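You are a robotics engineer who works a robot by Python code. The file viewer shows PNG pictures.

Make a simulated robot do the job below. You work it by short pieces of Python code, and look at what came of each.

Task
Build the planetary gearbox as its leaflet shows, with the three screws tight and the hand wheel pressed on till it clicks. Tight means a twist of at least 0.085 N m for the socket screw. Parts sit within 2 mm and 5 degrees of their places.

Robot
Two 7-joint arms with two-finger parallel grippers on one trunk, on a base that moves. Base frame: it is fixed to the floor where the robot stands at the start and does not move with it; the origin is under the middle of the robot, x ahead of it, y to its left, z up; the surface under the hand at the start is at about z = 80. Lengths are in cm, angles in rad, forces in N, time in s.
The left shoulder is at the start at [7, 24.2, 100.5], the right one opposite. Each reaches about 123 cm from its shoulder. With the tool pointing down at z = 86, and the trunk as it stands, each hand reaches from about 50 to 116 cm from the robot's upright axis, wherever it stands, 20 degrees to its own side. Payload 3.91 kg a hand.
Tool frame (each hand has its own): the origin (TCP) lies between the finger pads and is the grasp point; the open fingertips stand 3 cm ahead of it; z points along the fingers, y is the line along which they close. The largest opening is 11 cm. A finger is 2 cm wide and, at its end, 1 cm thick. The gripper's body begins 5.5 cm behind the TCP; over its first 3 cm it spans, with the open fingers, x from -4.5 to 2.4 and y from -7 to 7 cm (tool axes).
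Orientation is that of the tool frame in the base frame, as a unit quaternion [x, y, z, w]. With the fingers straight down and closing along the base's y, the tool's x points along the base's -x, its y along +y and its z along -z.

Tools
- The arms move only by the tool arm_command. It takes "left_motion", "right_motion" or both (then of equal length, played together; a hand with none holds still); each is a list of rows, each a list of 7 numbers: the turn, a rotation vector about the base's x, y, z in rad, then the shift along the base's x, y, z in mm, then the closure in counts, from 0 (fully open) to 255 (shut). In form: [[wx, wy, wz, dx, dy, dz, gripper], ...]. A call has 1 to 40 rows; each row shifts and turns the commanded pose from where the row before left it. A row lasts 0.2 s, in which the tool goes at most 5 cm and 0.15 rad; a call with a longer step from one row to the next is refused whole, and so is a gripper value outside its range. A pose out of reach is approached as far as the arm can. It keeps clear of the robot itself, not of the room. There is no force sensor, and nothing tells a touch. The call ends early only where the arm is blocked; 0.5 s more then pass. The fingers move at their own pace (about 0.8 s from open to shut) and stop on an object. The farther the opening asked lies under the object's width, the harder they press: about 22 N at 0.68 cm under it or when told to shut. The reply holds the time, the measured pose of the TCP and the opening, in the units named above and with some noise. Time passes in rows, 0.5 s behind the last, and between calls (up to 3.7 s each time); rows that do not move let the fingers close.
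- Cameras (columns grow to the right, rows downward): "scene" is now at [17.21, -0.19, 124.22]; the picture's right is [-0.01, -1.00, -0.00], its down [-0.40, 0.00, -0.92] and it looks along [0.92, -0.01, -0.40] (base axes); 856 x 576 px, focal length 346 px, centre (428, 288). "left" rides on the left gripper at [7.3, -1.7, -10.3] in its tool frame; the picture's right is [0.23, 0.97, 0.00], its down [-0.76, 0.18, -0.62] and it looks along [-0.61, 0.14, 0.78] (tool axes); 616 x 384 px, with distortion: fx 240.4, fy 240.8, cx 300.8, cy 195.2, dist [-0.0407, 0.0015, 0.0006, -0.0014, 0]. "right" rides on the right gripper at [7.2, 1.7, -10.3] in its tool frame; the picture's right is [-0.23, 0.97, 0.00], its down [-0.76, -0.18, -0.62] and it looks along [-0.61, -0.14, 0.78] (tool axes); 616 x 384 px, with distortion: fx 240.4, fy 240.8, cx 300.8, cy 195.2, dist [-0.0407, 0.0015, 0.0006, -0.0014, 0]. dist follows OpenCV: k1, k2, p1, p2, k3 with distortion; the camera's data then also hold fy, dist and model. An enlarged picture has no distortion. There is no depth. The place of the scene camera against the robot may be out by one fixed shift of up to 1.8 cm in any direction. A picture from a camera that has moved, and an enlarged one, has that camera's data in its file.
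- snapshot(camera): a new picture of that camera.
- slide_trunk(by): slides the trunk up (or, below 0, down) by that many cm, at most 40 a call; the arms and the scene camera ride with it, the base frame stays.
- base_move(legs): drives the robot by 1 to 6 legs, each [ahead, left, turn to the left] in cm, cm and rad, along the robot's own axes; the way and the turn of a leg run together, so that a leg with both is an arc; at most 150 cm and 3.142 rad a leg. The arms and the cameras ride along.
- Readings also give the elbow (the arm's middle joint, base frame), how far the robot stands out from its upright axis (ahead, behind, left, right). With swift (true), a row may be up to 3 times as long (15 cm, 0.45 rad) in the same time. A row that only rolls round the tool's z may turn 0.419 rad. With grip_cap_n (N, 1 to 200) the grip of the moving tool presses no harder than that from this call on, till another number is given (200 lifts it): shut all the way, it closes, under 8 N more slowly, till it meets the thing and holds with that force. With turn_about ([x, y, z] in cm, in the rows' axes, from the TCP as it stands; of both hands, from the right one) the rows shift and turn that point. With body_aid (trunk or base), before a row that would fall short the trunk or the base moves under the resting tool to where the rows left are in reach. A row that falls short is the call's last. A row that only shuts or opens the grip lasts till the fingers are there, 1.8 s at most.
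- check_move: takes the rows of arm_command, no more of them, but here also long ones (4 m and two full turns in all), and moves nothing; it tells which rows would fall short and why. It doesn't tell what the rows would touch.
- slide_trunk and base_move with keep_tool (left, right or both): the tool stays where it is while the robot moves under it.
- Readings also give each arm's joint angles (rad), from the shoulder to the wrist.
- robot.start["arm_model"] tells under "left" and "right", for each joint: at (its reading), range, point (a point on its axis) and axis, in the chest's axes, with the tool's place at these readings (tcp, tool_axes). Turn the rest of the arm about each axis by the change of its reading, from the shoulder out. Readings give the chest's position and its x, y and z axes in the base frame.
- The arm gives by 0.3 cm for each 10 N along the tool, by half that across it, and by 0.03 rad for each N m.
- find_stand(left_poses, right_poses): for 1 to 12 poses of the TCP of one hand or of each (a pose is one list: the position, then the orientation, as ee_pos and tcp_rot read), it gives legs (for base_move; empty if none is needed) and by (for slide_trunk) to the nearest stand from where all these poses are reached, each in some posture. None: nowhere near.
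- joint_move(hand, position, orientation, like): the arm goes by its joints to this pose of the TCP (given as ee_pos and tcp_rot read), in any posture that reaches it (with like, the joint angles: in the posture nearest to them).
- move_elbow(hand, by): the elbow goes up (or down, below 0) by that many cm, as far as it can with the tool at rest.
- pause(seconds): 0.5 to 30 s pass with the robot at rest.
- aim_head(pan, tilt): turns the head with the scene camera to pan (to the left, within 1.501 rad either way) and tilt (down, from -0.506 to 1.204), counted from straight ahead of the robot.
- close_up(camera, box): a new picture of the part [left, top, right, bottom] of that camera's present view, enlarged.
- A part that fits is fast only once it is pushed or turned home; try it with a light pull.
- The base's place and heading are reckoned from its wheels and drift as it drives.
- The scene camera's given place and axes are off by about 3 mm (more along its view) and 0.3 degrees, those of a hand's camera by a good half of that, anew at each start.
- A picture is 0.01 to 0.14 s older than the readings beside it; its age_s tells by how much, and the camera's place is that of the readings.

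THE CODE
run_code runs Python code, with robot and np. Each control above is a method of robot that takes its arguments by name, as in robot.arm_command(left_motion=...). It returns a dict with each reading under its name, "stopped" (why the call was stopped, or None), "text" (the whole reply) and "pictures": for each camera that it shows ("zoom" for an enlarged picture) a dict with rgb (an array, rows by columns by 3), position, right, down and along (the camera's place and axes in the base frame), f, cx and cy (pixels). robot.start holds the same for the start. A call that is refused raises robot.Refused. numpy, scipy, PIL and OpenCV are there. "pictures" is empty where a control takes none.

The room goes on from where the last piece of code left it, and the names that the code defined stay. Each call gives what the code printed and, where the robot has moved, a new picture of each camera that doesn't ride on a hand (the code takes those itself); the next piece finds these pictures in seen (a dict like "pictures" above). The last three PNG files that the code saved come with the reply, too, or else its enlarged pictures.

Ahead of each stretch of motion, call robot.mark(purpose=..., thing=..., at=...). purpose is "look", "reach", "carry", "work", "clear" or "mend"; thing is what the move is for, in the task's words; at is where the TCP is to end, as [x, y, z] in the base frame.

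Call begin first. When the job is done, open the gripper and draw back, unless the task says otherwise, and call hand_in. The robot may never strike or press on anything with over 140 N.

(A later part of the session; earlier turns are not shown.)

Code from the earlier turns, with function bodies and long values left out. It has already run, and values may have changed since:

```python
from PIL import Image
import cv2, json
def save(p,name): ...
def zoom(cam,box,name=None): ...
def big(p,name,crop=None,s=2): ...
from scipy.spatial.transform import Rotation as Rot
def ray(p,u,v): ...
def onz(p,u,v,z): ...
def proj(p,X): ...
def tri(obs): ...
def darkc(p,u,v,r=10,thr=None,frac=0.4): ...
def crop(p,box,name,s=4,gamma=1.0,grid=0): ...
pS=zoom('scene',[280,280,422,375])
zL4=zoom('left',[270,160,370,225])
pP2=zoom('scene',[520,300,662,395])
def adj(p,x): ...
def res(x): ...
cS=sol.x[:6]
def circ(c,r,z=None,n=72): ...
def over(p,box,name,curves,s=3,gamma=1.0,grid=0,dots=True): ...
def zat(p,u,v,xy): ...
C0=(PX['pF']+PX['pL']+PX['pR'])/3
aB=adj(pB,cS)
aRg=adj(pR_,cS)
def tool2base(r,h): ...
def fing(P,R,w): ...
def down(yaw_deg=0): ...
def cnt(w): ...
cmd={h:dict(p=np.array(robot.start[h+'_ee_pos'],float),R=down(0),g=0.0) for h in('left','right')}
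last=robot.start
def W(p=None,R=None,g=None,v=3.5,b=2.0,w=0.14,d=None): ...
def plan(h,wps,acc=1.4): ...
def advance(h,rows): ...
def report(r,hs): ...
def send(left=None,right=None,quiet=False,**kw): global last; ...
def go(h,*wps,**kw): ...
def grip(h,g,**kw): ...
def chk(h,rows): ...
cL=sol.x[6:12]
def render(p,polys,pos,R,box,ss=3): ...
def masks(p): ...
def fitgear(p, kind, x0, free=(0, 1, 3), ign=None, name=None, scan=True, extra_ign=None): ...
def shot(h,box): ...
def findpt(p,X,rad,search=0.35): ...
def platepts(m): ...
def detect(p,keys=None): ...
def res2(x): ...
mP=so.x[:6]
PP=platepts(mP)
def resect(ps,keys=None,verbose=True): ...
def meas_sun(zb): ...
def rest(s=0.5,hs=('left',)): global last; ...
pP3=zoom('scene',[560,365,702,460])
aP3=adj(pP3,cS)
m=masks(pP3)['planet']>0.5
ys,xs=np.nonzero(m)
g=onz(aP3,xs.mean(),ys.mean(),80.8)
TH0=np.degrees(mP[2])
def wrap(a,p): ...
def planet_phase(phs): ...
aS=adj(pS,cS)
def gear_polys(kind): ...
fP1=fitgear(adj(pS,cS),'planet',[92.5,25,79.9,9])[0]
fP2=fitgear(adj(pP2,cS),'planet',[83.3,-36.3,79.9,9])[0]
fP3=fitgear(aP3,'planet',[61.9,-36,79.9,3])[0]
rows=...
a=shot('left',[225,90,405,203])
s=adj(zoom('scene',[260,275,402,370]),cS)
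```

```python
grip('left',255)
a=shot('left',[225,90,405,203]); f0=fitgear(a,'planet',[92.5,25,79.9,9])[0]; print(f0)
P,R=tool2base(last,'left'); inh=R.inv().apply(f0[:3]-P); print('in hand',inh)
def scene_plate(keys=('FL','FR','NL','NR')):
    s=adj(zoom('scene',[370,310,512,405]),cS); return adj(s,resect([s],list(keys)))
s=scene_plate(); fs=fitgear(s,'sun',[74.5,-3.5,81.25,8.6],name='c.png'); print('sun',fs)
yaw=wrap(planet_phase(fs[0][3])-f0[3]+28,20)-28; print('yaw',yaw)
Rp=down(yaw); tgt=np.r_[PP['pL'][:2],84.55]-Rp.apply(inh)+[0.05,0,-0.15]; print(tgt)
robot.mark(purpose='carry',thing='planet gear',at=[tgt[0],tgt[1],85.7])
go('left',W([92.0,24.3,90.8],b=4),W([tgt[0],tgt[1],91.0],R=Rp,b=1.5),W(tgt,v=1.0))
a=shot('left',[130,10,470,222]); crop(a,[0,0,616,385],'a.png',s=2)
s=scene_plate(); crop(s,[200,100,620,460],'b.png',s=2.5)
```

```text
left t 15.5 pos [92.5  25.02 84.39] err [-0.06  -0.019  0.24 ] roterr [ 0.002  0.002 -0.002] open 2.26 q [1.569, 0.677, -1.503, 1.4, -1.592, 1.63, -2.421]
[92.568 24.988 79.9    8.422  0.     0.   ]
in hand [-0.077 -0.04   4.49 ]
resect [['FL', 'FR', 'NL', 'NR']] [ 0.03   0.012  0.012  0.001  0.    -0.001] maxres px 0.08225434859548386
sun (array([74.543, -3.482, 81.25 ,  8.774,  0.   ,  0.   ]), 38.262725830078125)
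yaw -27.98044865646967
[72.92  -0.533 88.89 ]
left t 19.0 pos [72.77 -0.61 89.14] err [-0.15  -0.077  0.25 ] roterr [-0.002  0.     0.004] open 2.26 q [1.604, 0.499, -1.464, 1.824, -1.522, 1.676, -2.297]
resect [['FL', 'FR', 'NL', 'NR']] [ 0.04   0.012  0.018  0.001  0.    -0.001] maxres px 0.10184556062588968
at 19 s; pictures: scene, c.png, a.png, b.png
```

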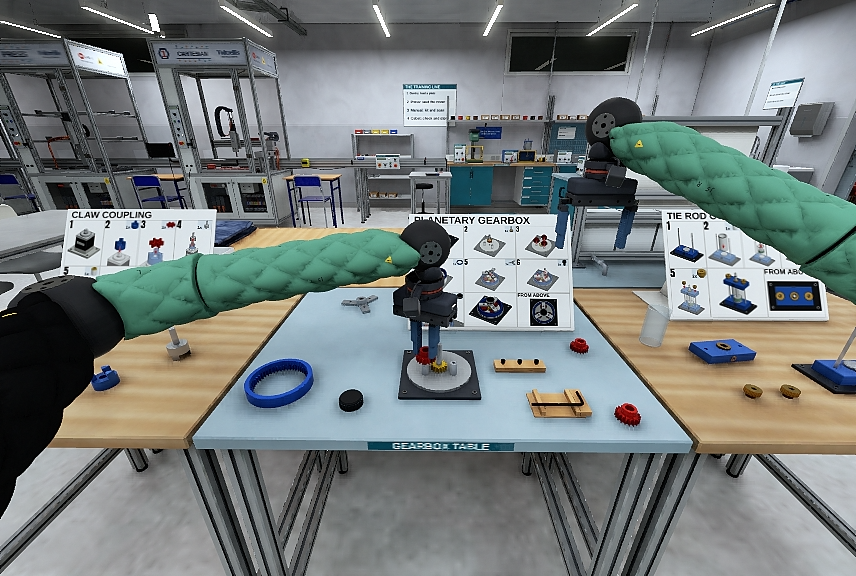

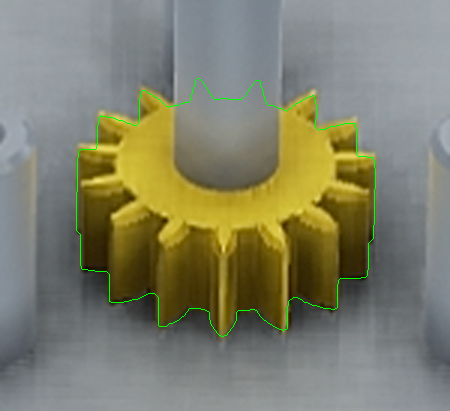

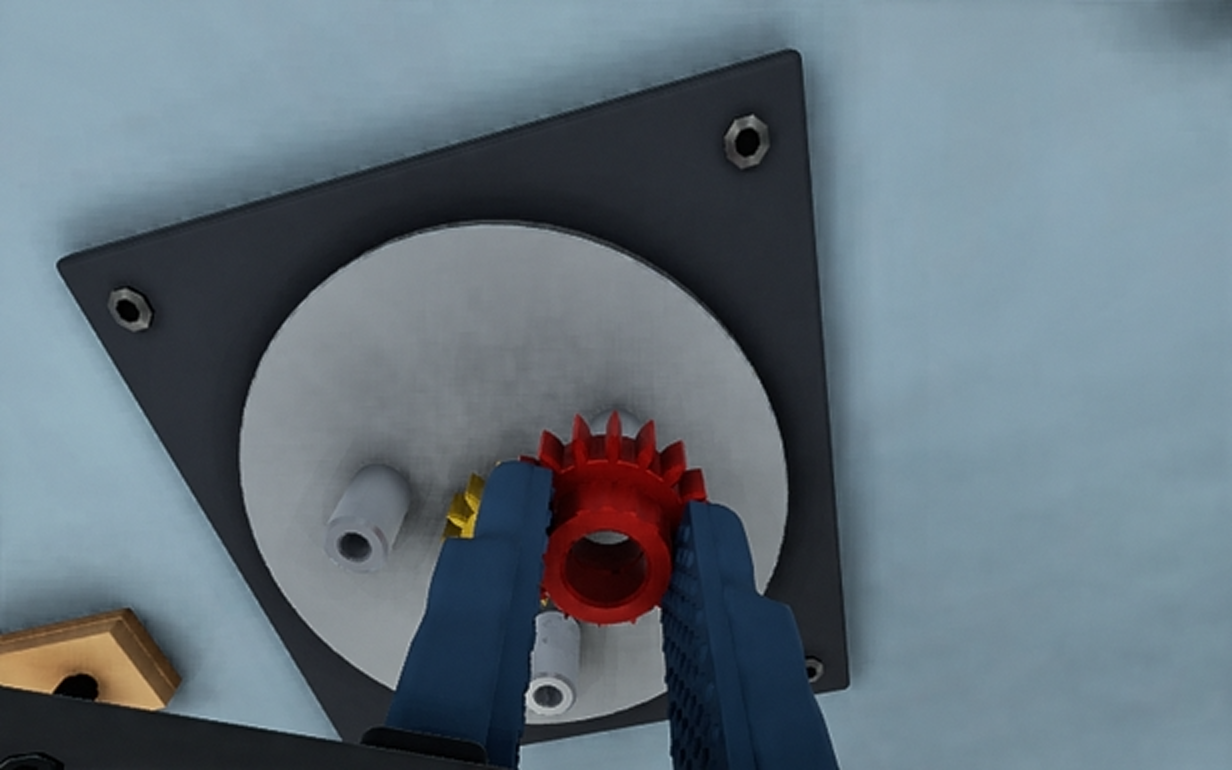

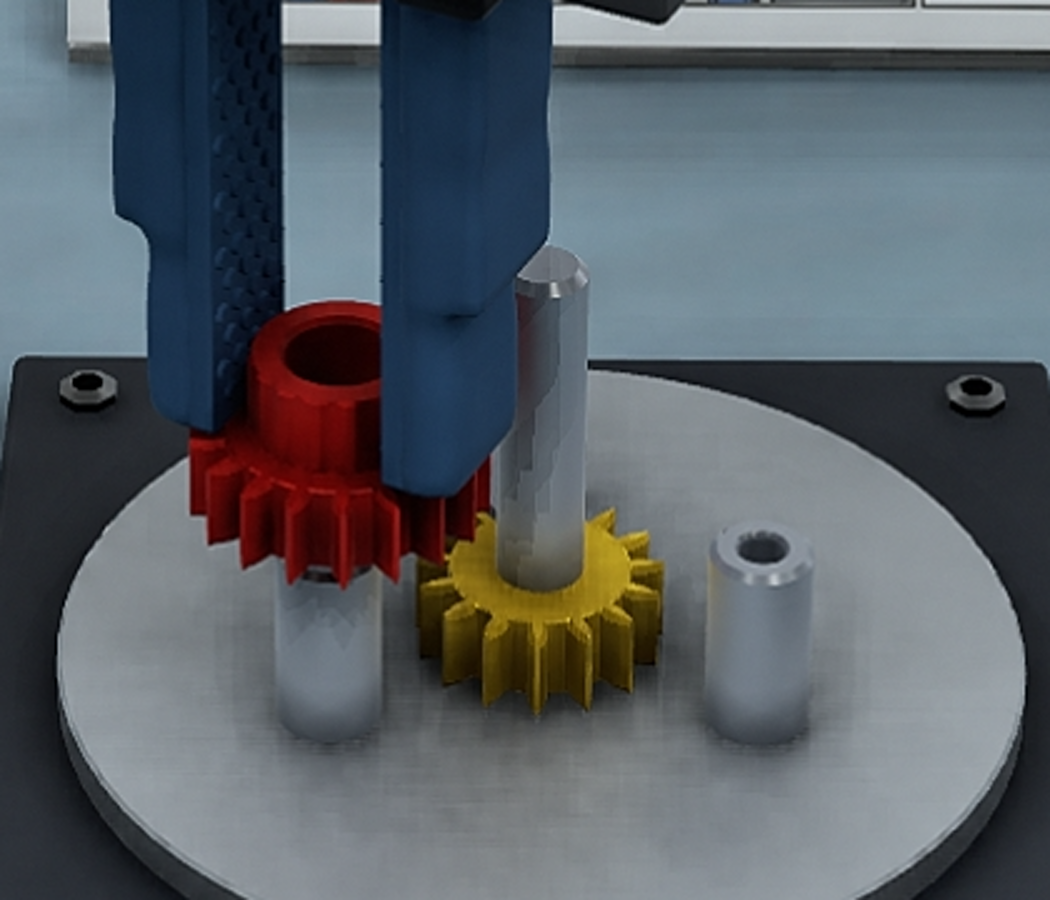

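```python
def cross2(obs):
    # obs: list of (picture, fitted point): intersect the rays through the fitted points
    return tri([(p,*proj(p,x[:3])[0]) for p,x in obs])
def meas_planet(h,pin,zb,ph,keys,box=(130,10,470,222),ign=None,names=('a.png','b.png')):
    a=shot(h,list(box)); b=shot(h,[225,90,405,203]); c=resect([a,b],keys); b=adj(b,c)
    x0=[*PP[pin][:2],zb,ph]
    f1=fitgear(b,'planet',x0,name=names[0],extra_ign=ign); s=scene_plate(); f2=fitgear(s,'planet',x0,name=names[1],extra_ign=ign)
    X,e=cross2([(b,f1[0]),(s,f2[0])]); print('hand',f1,'\nscene',f2,'\nX',X,e,'offset to pin',X[:2]-PP[pin][:2]); return X,f1[0],f2[0]
X,f1,f2=meas_planet('left','pL',84.6,0.5,['NL','NR','pR','pF'])
```

```text
resect [['NL', 'NR', 'pR', 'pF'], []] [ 0.089  0.012 -0.146 -0.     0.     0.002] maxres px 0.23670591519390882
resect [['FL', 'FR', 'NL', 'NR']] [ 0.041  0.011  0.019  0.001  0.    -0.001] maxres px 0.09884763656106088
hand (array([72.997, -0.773, 84.6  ,  0.825,  0.   ,  0.   ]), 108.23486328125) 
scene (array([73.103, -0.773, 84.6  ,  0.491,  0.   ,  0.   ]), 24.61823844909668) 
X [72.943 -0.764 84.714] [0.008222410982203995, 0.008222410982202874] offset to pin [ 0.025 -0.159]
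at 19 s; pictures: a.png, b.png
```

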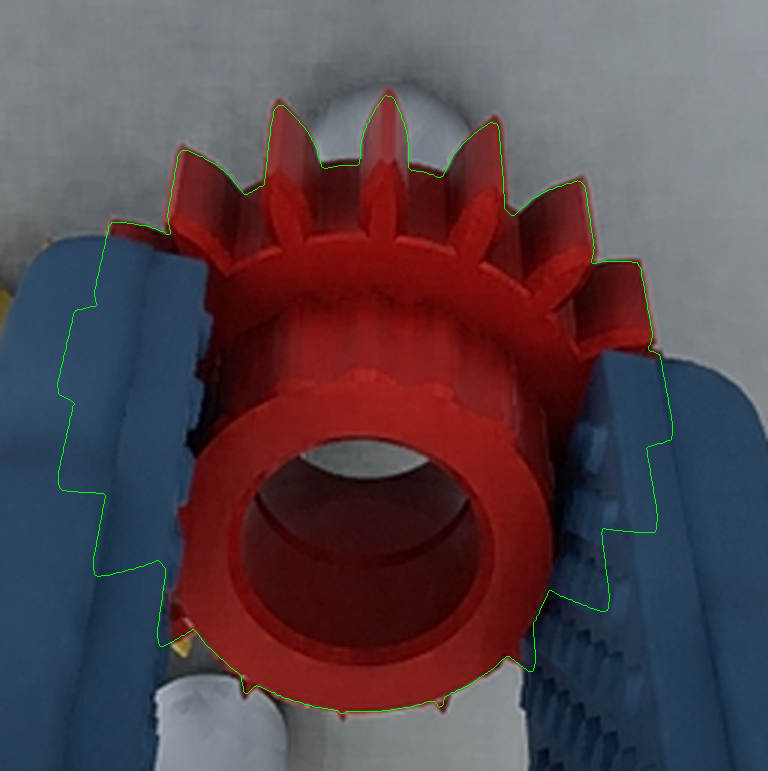

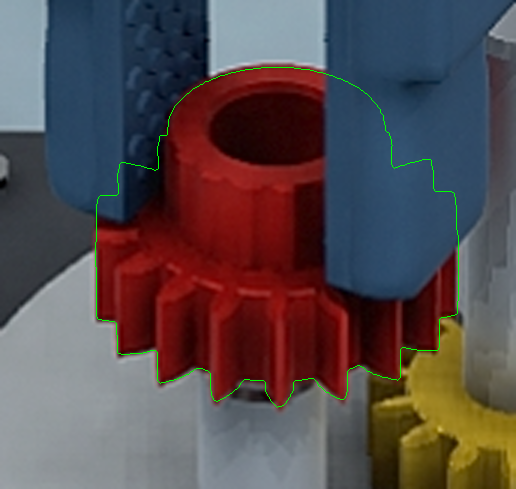

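```python
def lower(h,dxy,dz1,dz2,tol=0.35):
    z0=last[h+'_ee_pos'][2]
    go(h,W(d=[dxy[0],dxy[1],-0.2],v=0.4,b=0.08),W(d=[0,0,-(dz1-0.2)],v=0.5))
    e=last[h+'_ee_pos'][2]-(z0-dz1); print('lag',e)
    if e>tol: print('not going in'); return False
    go(h,W(d=[0,0,-dz2],v=0.6)); e=last[h+'_ee_pos'][2]-(z0-dz1-dz2); print('lag',e); return True
ok=lower('left',[0.0,0.13],1.6,1.9)
X,f1,f2=meas_planet('left','pL',81.25,0.5,['NL','NR','pR','pF'])
```

```text
left t 20.2 pos [72.82 -0.63 87.57] err [-0.1   -0.227  0.28 ] roterr [-0.004 -0.001  0.004] open 2.26 q [1.587, 0.504, -1.475, 1.829, -1.541, 1.662, -2.299]
lag 0.029999999999986926
left t 21.2 pos [72.9  -0.46 85.66] err [-0.02  -0.057  0.27 ] roterr [-0.004  0.001  0.006] open 2.25 q [1.566, 0.504, -1.485, 1.827, -1.559, 1.648, -2.302]
lag 0.01999999999999602
resect [['NL', 'pR'], []] [ 0.074 -0.106 -0.001 -0.001 -0.     0.002] maxres px 0.13272337697736702
resect [['FL', 'FR', 'NL', 'NR']] [ 0.043  0.015  0.002  0.001  0.    -0.001] maxres px 0.11277806774657506
hand (array([72.992, -0.604, 81.25 ,  0.288,  0.   ,  0.   ]), 1155.11181640625) 
scene (array([72.983, -0.615, 81.25 , -0.023,  0.   ,  0.   ]), 244.1502227783203) 
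X [73.003 -0.611 81.231] [0.0024823500675338825, 0.0024823500675333764] offset to pin [ 0.085 -0.007]
at 21 s; pictures: scene, a.png, b.png
```

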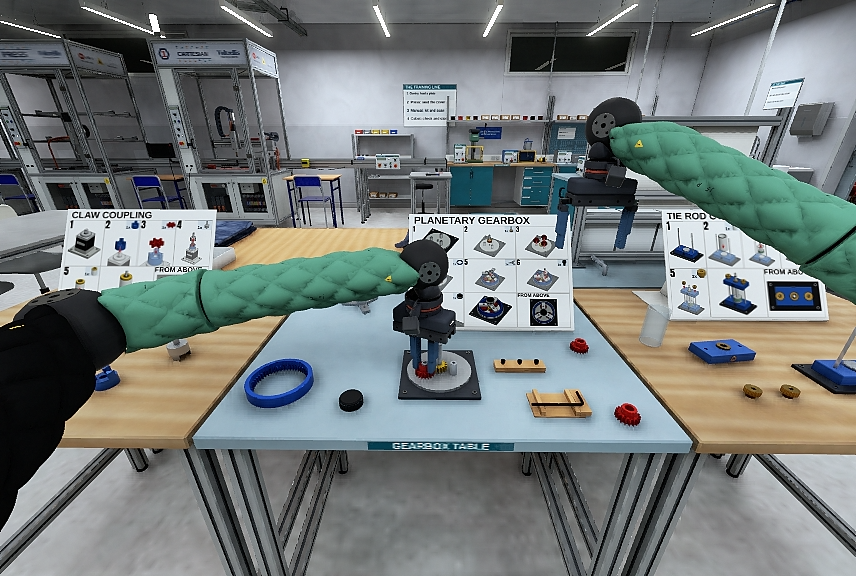

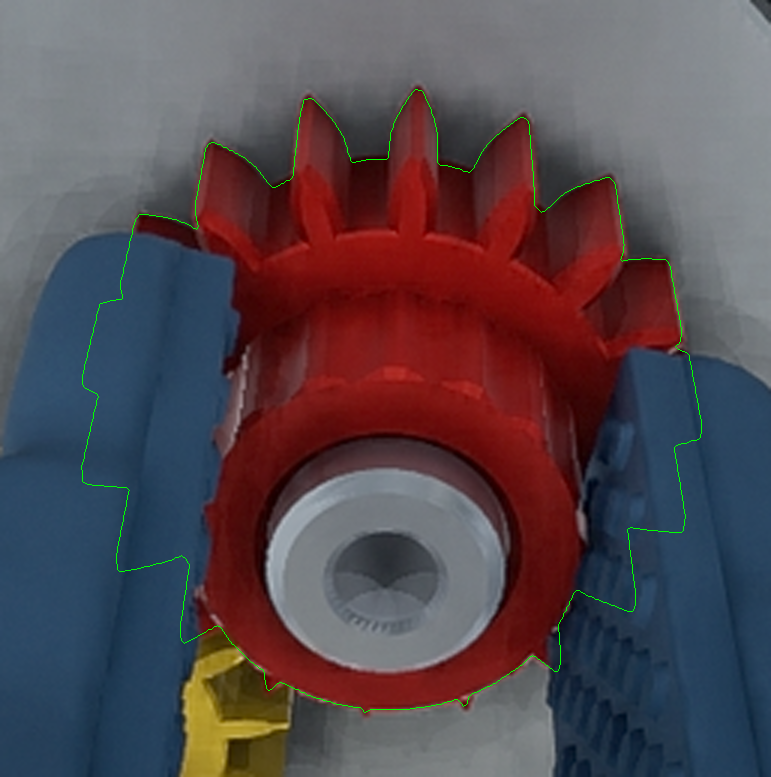

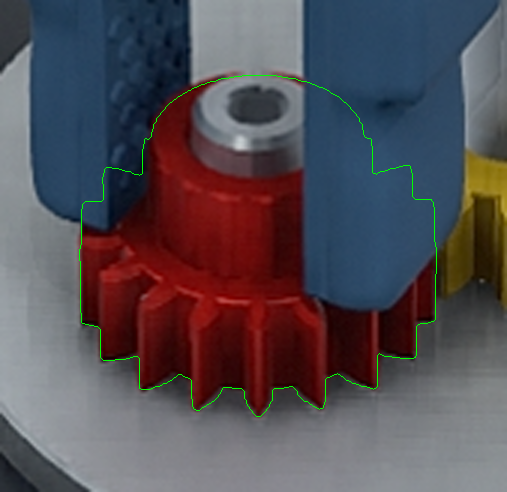

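```python
def ring_polys(ro=6.1,ri=5.35,H=2.2,h=1.1,n=51,rp=5.1):
    out=[]; N=48
    for i in range(N):
        a=2*np.pi*np.array([i,i+1.02])/N
        out.append(np.array([[r*np.cos(t),r*np.sin(t),z] for t in a for r in(ri,ro) for z in(0,H)]))
    prof=[(rp+0.3,0.15),(rp+0.1,0.15),(rp,0.125),(rp-0.1,0.08),(rp-0.2,0.025)]; t=[]
    for r,w in prof:
        for s in(1,-1): t+=[[r,s*w,0],[r,s*w,h-0.15],[max(r,rp-0.18),s*w*0.4,h]]
    t=np.array(t); out+=[Rot.from_euler('z',2*np.pi*i/n).apply(t) for i in range(n)]
    return out
def bluemask(p):
    im=np.asarray(p['rgb']).astype(np.float32); r,g,b=im[...,0],im[...,1],im[...,2]; s=r+g+b+15
    return np.clip(((b-g)/s-0.14)/0.12,0,1)
def fitgen(p,obs,wt,model,x0,st,free,name=None,box=None,sgs=(6,3,1.2),it=4,sc=2):
    # model(x)->(polys,pos,R)
    x=np.array(x0,float); st=np.array(st,float); free=list(free); H,Wd=obs.shape
    if box is None:
        pl,pos,R=model(x); uv=proj(p,pos+R.apply(np.vstack(pl)))
        box=[max(0,int(uv[:,0].min())-25),max(0,int(uv[:,1].min())-25),min(Wd,int(uv[:,0].max())+25),min(H,int(uv[:,1].max())+25)]
    sl=np.s_[box[1]:box[3],box[0]:box[2]]; o=obs[sl].astype(np.float32); w=np.ones_like(o) if wt is None else wt[sl].astype(np.float32)
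    def rs(x,sg): return cv2.GaussianBlur((render(p,*model(x),box)-o)*w,(0,0),sg)[::2,::2].ravel()
    E=np.eye(len(x))
    for sg in sgs:
        for _ in range(it):
            r0=rs(x,sg); J=np.stack([(rs(x+E[j]*st[j],sg)-rs(x-E[j]*st[j],sg))/(2*st[j]) for j in free],1)
            x[free]-=np.linalg.lstsq(J,r0,rcond=None)[0]
    if name:
        im=crop(p,box,None,s=sc,gamma=0.8); m=cv2.resize(render(p,*model(x),box),None,fx=sc,fy=sc,interpolation=cv2.INTER_LINEAR)>0.5
        cs,_=cv2.findContours(m.astype(np.uint8),cv2.RETR_LIST,cv2.CHAIN_APPROX_NONE); cv2.drawContours(im,cs,-1,(0,255,0),1); Image.fromarray(im).save(name)
    return x,float(np.sum(rs(x,1.2)**2))
g=onz(aRg,30+413/1.8,90+272/1.8,82.1); print(g)
def rmodel(x): return ring_polys(ro=x[4],ri=x[5],H=x[6]),x[:3],Rot.from_euler('z',x[3],degrees=True)
ob=bluemask(aRg); st=[.01,.01,.02,.15,.01,.01,.02]
x,c=fitgen(aRg,ob,None,rmodel,[g[0],g[1],79.9,0,6.1,5.35,2.2],st,[0,1,4,5,6],sgs=(8,4)); print(x,c)
best=min((fitgen(aRg,ob,None,rmodel,np.r_[x[:3],ph,x[4:]],st,[3],sgs=(1.5,),it=2) for ph in(0,1.8,3.5,5.3)),key=lambda t:t[1]); print(best)
xr,c=fitgen(aRg,ob,None,rmodel,best[0],st,[0,1,3,4,5,6],sgs=(1.5,),name='a.png',sc=3); print(xr,c)
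```

```text
[70.536 27.882 82.1  ]
[71.011 27.889 79.9    0.     6.149  5.354  2.131] 60.12220001220703
(array([71.011, 27.889, 79.9  ,  6.513,  6.149,  5.354,  2.131]), 47.386817932128906)
[71.02  27.898 79.9    6.567  6.161  5.342  2.112] 43.68056869506836
at 21 s; pictures: a.png
```

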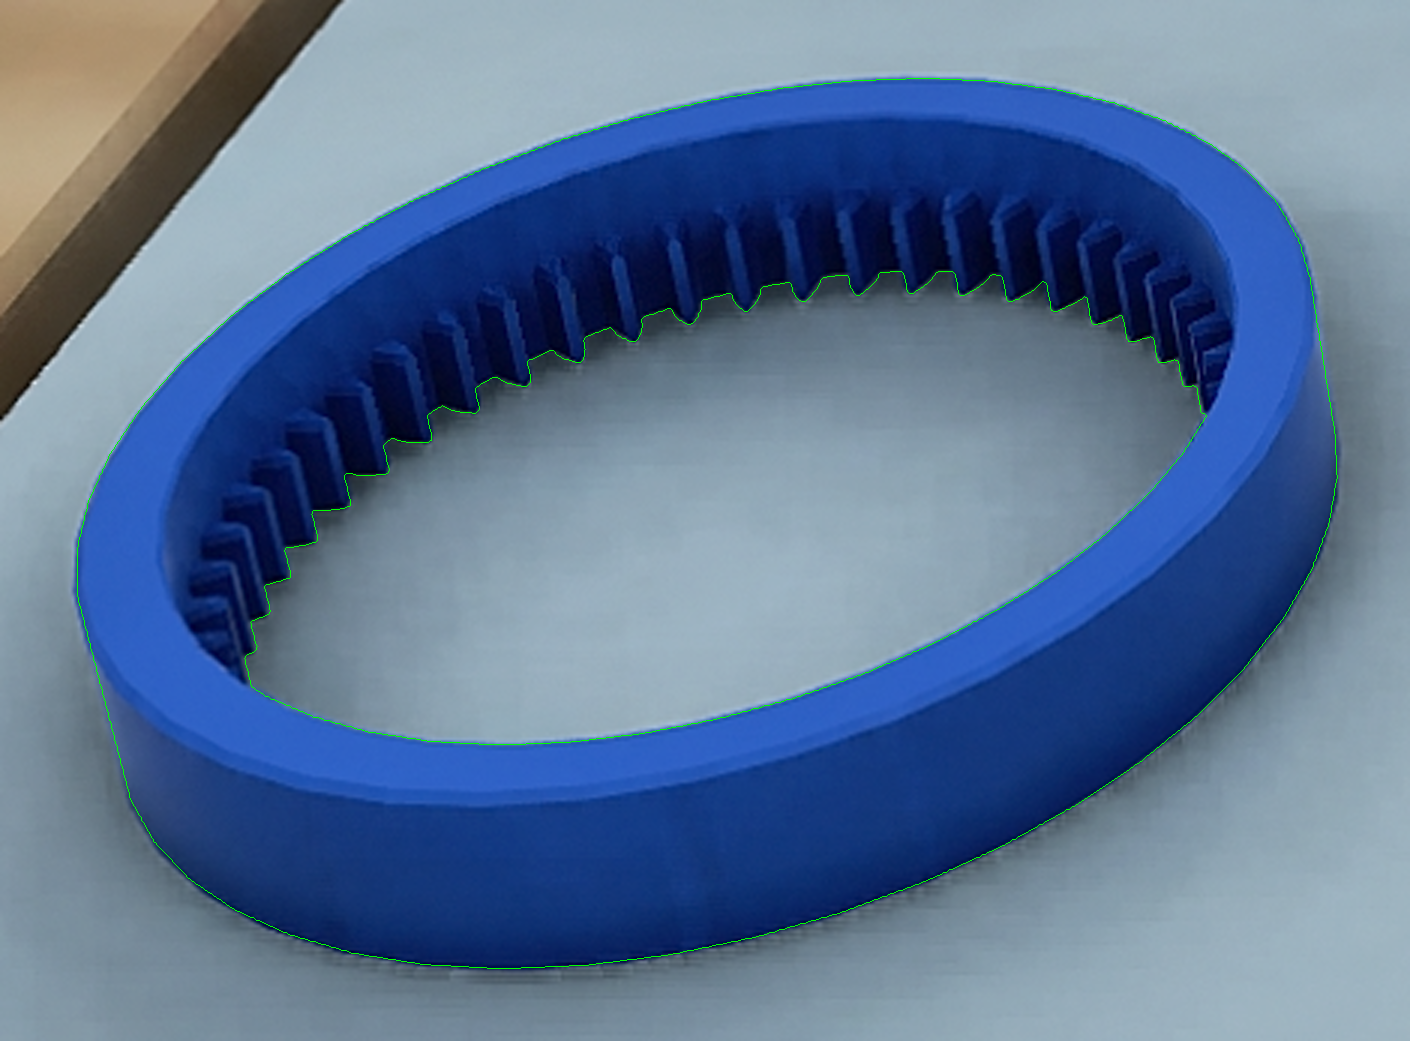

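```python
u60=np.array([np.cos(np.radians(60)),np.sin(np.radians(60)),0]); gR=np.r_[xr[:2],0]+5.75*u60
robot.mark(purpose='clear',thing='planet gear',at=[gR[0],gR[1],87.5])
grip('left',cnt(3.1),quiet=True)
go('left',W([72.9,-0.4,91.5],b=2.5),W([gR[0],gR[1]-2,91.0],R=down(-30),g=cnt(2.8),b=2),W([gR[0],gR[1],87.5],v=2))
rows=plan('right',[W([fP2[0],fP2[1],88.0],g=cnt(4.8),b=2),W([fP2[0],fP2[1],84.3],v=1.2)]); chk('right',rows)
robot.mark(purpose='reach',thing='planet gear',at=[fP2[0],fP2[1],84.3])
r=send(right=rows); print([l for l in r['text'].split('\n') if 'allow' in l])
a=shot('right',[215,90,395,203]); crop(a,[0,0,616,385],'a.png',s=2)
print(fitgear(a,'planet',[83.4,-36.3,79.9,9]),a['position'])
s=adj(zoom('scene',[510,295,652,390]),cS); over(s,[300,150,560,380],'b.png',fing(*tool2base(last,'right'),last['right_opening']),s=4,dots=False)
s=scene_plate(); crop(s,[200,100,620,460],'c.png',s=2.5)
```

```text
left t 25.9 pos [73.83 32.77 87.89] err [-0.065 -0.108  0.39 ] roterr [-0.002  0.001  0.002] open 2.86 q [1.555, 1.023, -1.417, 1.897, -1.538, 1.696, -2.787]
every row is in reach
right t 29.1 pos [ 83.33 -36.19  84.69] err [-0.03   0.133  0.39 ] roterr [ 0.     0.004 -0.002] open 4.78 q [1.546, 0.935, -1.463, 1.642, -1.585, 1.655, -2.436]
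["right joints allow a turn about the tool's z of: [5.411, -0.524]"]
(array([ 83.636, -36.351,  79.9  ,   8.987,   0.   ,   0.   ]), 41.448516845703125) [ 76.07 -34.57  94.96]
resect [['FL', 'FR', 'NL', 'NR']] [ 0.048  0.017  0.006  0.     0.    -0.001] maxres px 0.07074464060832497
at 29 s; pictures: scene, a.png, b.png, c.png
```

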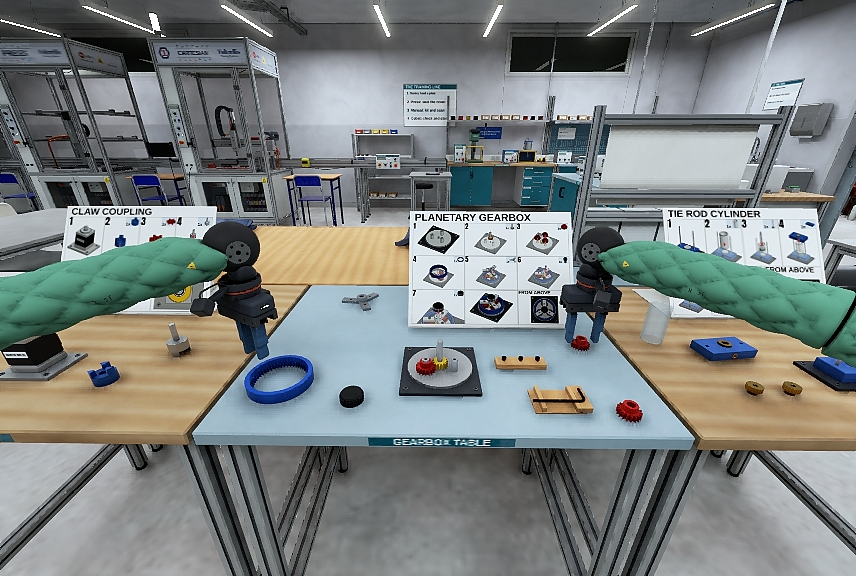

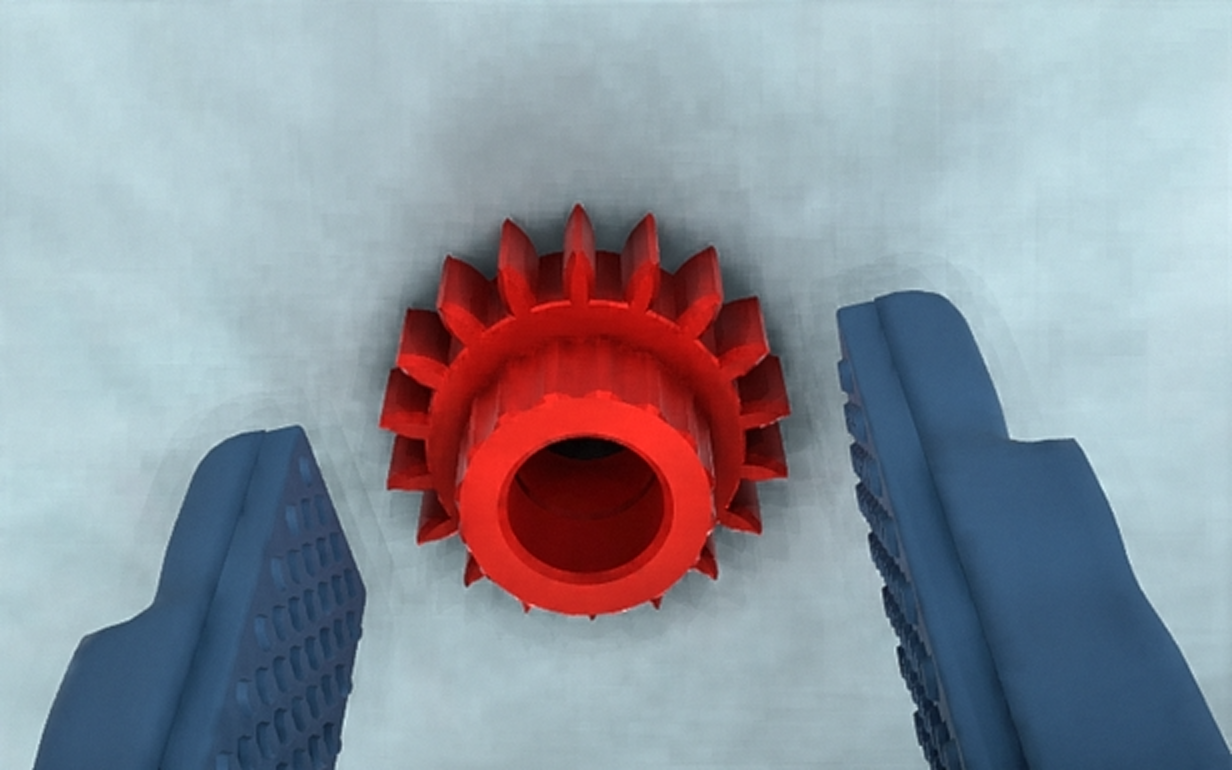

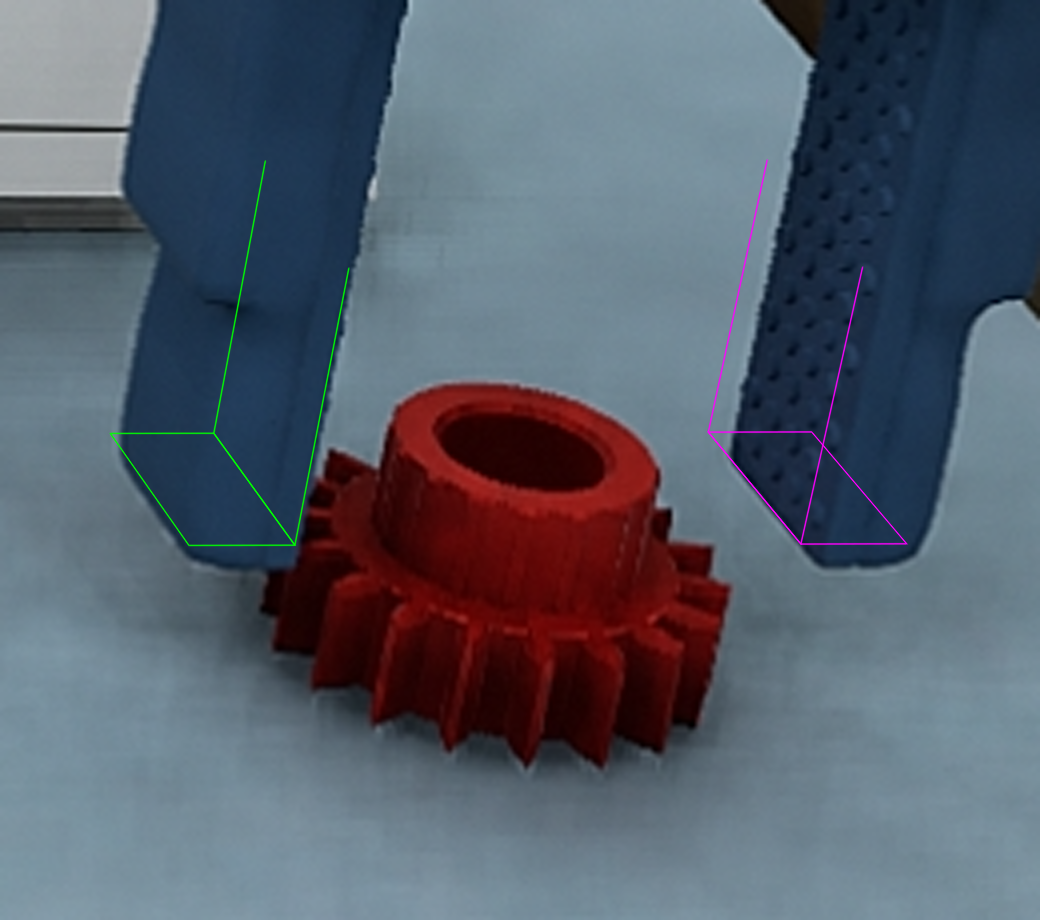

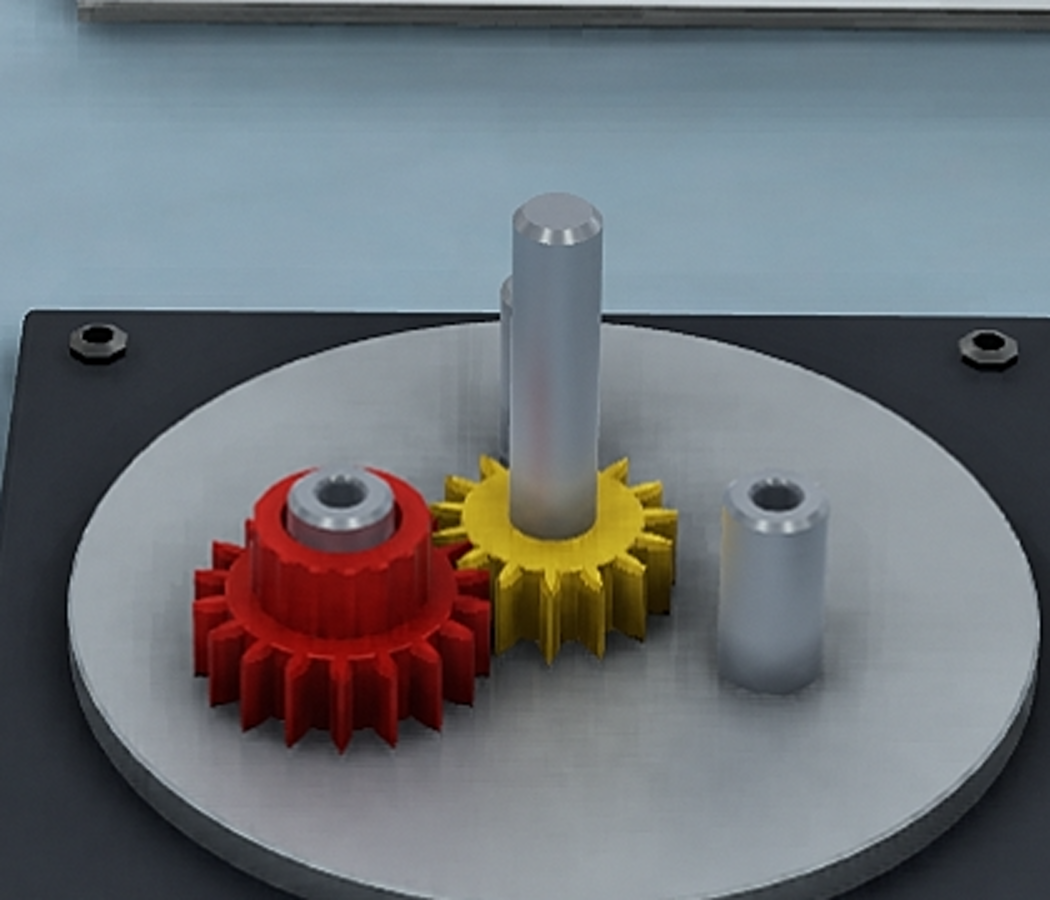

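```python
print('leaflet foot',onz(aB,400/1.6,28/1.6,79.9))
go('right',W(d=[0.05,-0.08,-0.2],g=cnt(3.2)),quiet=True); grip('right',255)
def carry_planet(h,f_guess,pin,yaw0,yaw_pref,via):
    a=shot(h,[215,90,395,203]); f0=fitgear(a,'planet',[*f_guess[:2],79.9,f_guess[3]])[0]; print(f0)
    P,R=tool2base(last,h); inh=R.inv().apply(f0[:3]-P); print('in hand',inh)
    s=scene_plate(); fs=fitgear(s,'sun',[74.52,-3.49,81.25,8.6],free=(3,),ign=cv2.dilate((masks(s)['planet']>0.4).astype(np.uint8),np.ones((7,7),np.uint8))); print('sun',fs)
    yaw=yaw_pref+wrap(planet_phase(fs[0][3])-f0[3]+yaw0-yaw_pref,20); print('yaw',yaw)
    Rp=down(yaw); tgt=np.r_[PP[pin][:2],84.5]-Rp.apply(inh)+[0.12,-0.02,-0.25]; print(tgt)
    robot.mark(purpose='carry',thing='planet gear',at=[tgt[0],tgt[1],85.7])
    go(h,W(via,b=4),W([tgt[0],tgt[1],91.0],R=Rp,b=1.5),W(tgt,v=1.0))
carry_planet('right',fP2,'pF',0,-5,[83.2,-35.5,90.8])
shaft=[np.vstack([circ([74.5,-3.5,81.3],0.72),circ([74.5,-3.5,87.3],0.72)])]
X,f1,f2=meas_planet('right','pF',84.5,0.5,['NL','NR','pR','pL','FL','FR'],ign=shaft+[np.vstack([circ(PP['pL'],2.1,81.2),circ(PP['pL'],2.1,82.4),circ(PP['pL'],1.3,83.5)])])
a=shot('right',[130,10,470,222]); crop(a,[0,0,616,385],'c.png',s=2)
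```

```text
leaflet foot [92.177  2.885 79.9  ]
right t 30.6 pos [ 83.38 -36.32  84.38] err [-0.03   0.083  0.28 ] roterr [-0.002  0.002 -0.002] open 2.3 q [1.545, 0.935, -1.463, 1.641, -1.585, 1.655, -2.438]
[ 83.692 -36.342  79.9     9.51    0.      0.   ]
in hand [-0.321 -0.013  4.479]
resect [['FL', 'FR', 'NL', 'NR']] [ 0.04   0.018  0.003  0.     0.    -0.001] maxres px 0.06284494918773476
sun (array([74.52 , -3.49 , 81.25 ,  9.385,  0.   ,  0.   ]), 25.439708709716797)
yaw -9.57750470674125
[77.612 -3.522 88.729]
right t 34.7 pos [77.41 -3.7  89.03] err [-0.202 -0.178  0.301] roterr [ 0.002 -0.     0.003] open 2.3 q [1.613, 0.539, -1.464, 1.74, -1.518, 1.682, -1.772]
resect [['NR', 'pR', 'pL', 'FL'], ['FL']] [-0.166  0.096 -0.049  0.001  0.001 -0.005] maxres px 0.21993849938345988
resect [['FL', 'FR', 'NL', 'NR']] [ 0.033  0.024  0.024  0.001  0.    -0.001] maxres px 0.11339107502553247
hand (array([77.453, -3.666, 84.5  , -0.865,  0.   ,  0.   ]), 124.21511840820312) 
scene (array([77.279, -3.689, 84.5  , -0.683,  0.   ,  0.   ]), 3.0766823291778564) 
X [77.532 -3.7   84.334] [0.0015734955046324932, 0.0015734955046332409] offset to pin [-0.275 -0.132]
at 35 s; pictures: scene, a.png, b.png, c.png
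```

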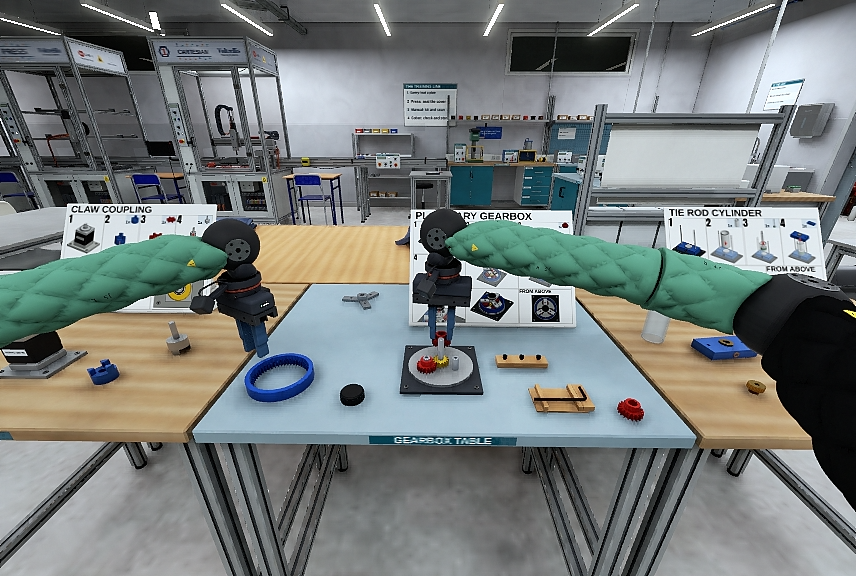

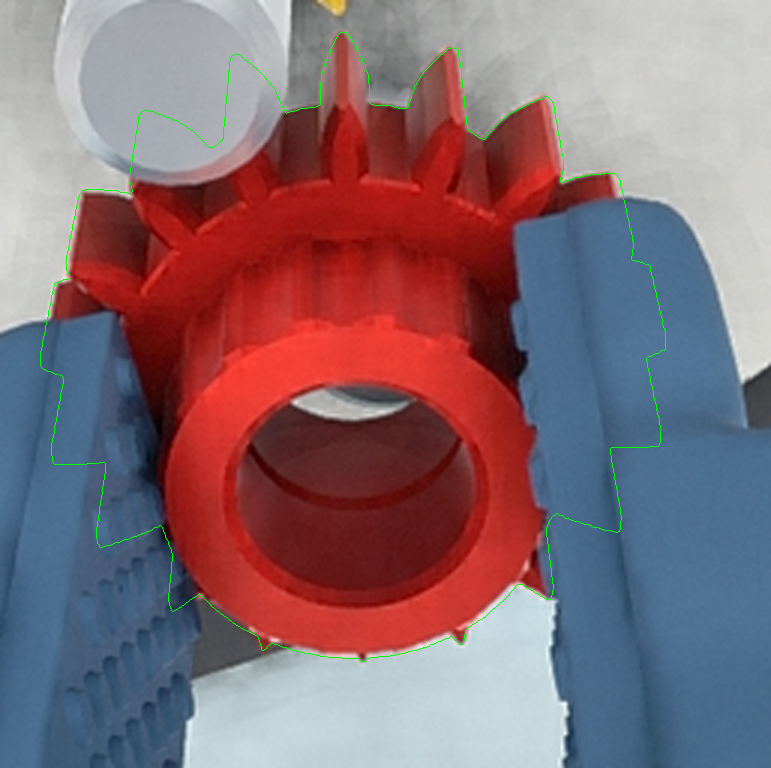

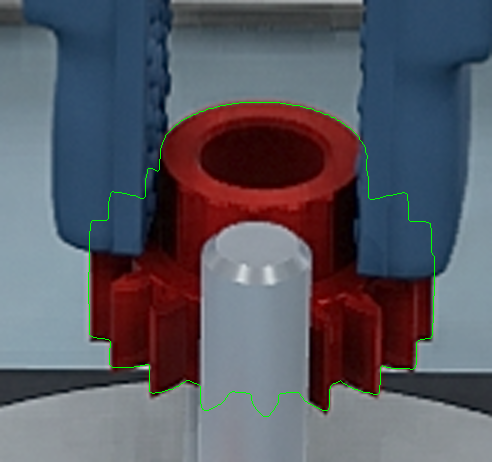

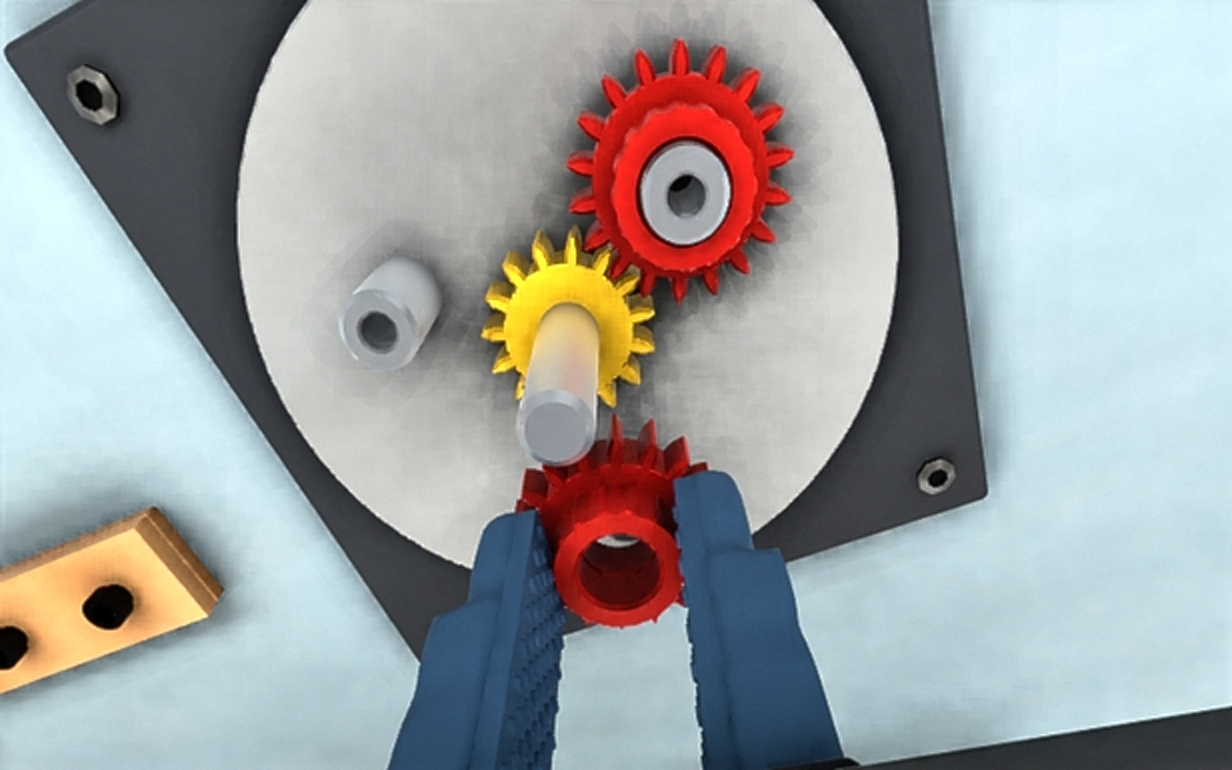

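```python
def align(h,want,tol=0.09,dz=0.0,gain=0.75,n=3,dyaw=0):
    # want: TCP reading (x,y) to reach
    for i in range(n):
        e=np.array(want)-np.array(last[h+'_ee_pos'][:2])
        if np.linalg.norm(e)<tol and not(i==0 and dyaw): break
        R=Rot.from_euler('z',dyaw,degrees=True)*cmd[h]['R'] if i==0 else None
        go(h,W(d=[*(gain*e),dz if i==0 else 0],R=R,v=0.5))
    print('left over',np.array(want)-np.array(last[h+'_ee_pos'][:2]))
want=np.array(last['right_ee_pos'][:2])-(X[:2]-PP['pF'][:2])
align('right',want,tol=0.11,dz=-0.1,dyaw=0.6)
zb=X[2]+last['right_ee_pos'][2]-89.03; print(zb)
ok=lower('right',[0,0],1.2,zb-81.2-1.2)
X,f1,f2=meas_planet('right','pF',81.25,0.0,['NL','NR','pR','pL','FL','FR'],ign=shaft+[np.vstack([circ(PP['pL'],2.1,81.2),circ(PP['pL'],2.1,82.4),circ(PP['pL'],1.3,83.5)]),np.vstack([circ(C0,1.8,81.2),circ(C0,1.8,82.4)]),np.vstack([circ(PP['pF'],.8,83.4),circ(PP['pF'],.8,84)])])
```

```text
right t 35.3 pos [77.64 -3.31 88.72] err [-0.178  0.112  0.091] roterr [-0.006  0.002  0.001] open 2.3 q [1.614, 0.532, -1.468, 1.731, -1.52, 1.688, -1.782]
right t 35.8 pos [77.73 -3.67 88.66] err [-0.121 -0.054  0.031] roterr [-0.006  0.002  0.003] open 2.3 q [1.614, 0.534, -1.47, 1.73, -1.522, 1.688, -1.785]
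right t 36.2 pos [77.59 -3.55 88.64] err [-0.227 -0.011  0.011] roterr [-0.006  0.002  0.003] open 2.3 q [1.614, 0.532, -1.468, 1.731, -1.522, 1.688, -1.782]
left over [ 0.095 -0.018]
83.94413853836997
right t 37.1 pos [77.67 -3.43 87.68] err [-0.147  0.109  0.251] roterr [-0.006  0.     0.003] open 2.3 q [1.604, 0.536, -1.473, 1.737, -1.534, 1.677, -1.782]
lag 0.2400000000000091
right t 38.1 pos [77.69 -3.53 86.01] err [-0.127  0.009  0.125] roterr [-0.006  0.002  0.001] open 2.3 q [1.587, 0.534, -1.484, 1.737, -1.55, 1.663, -1.782]
lag 0.11413853836997134
resect [['pR', 'pL', 'FL', 'FR'], []] [-0.212  0.178 -0.087 -0.001 -0.     0.001] maxres px 8.93455867777459
resect [['FL', 'FR', 'NL', 'NR']] [ 0.032  0.007  0.021  0.     0.    -0.001] maxres px 0.13249391319806136
hand (array([77.992, -3.593, 81.25 , -0.27 ,  0.   ,  0.   ]), 20.217002868652344) 
scene (array([78.127, -3.588, 81.25 ,  0.258,  0.   ,  0.   ]), 1.262190341949463) 
X [77.927 -3.573 81.386] [0.007745940329165316, 0.00774594032916339] offset to pin [ 0.121 -0.005]
at 38 s; pictures: scene, a.png, b.png
```

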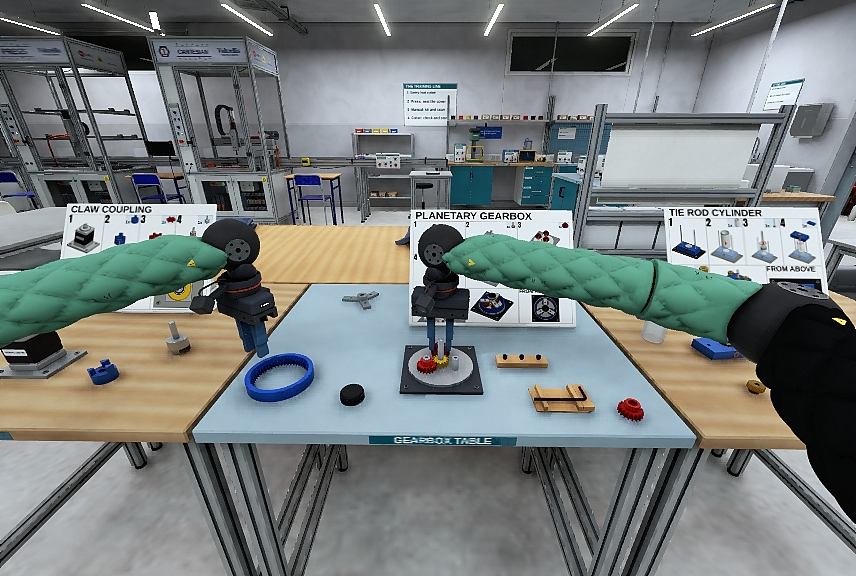

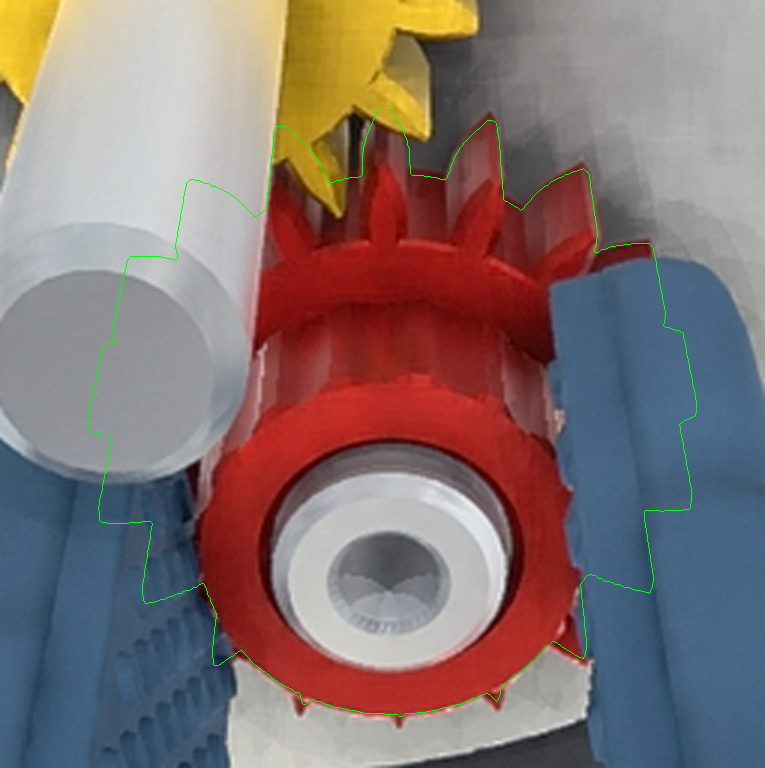

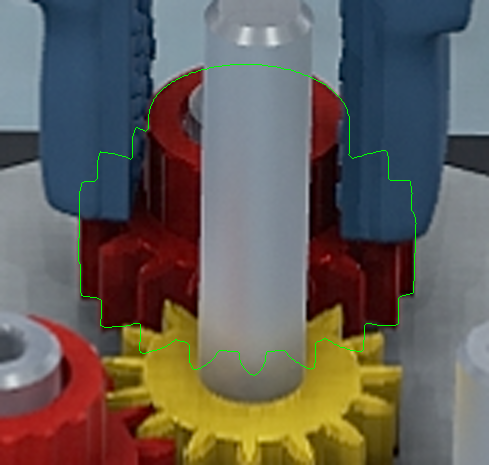

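```python
robot.mark(purpose='clear',thing='planet gear',at=[77.7,-3.5,92])
grip('right',cnt(3.1),quiet=True)
rows=plan('right',[W([77.8,-3.6,92.5],b=2.0),W([fP3[0]+0.1,fP3[1],90.0],R=down(0),g=cnt(4.6),b=3),W([fP3[0]+0.1,fP3[1],84.15],v=1.5)]); chk('right',rows)
robot.mark(purpose='reach',thing='planet gear',at=[fP3[0],fP3[1],84.3])
send(right=rows)
a=shot('right',[215,90,395,203]); crop(a,[0,0,616,385],'a.png',s=2)
print(fitgear(a,'planet',[*fP3[:2],79.9,3]),a['position'])
s=scene_plate(); crop(s,[200,100,620,460],'c.png',s=2.5)
```

```text
every row is in reach
right t 43.3 pos [ 61.63 -35.78  84.16] err [-0.36   0.186  0.01 ] roterr [-0.004 -0.002 -0.004] open 4.6 q [1.517, 1.227, -1.435, 2.173, -1.546, 1.649, -2.192]
(array([ 62.388, -35.948,  79.9  ,   3.414,   0.   ,   0.   ]), 28.696638107299805) [ 54.52 -34.18  94.51]
resect [['FL', 'FR', 'NL', 'NR']] [ 0.038  0.019  0.003  0.     0.    -0.001] maxres px 0.06765394438752992
at 43 s; pictures: scene, a.png, c.png
```

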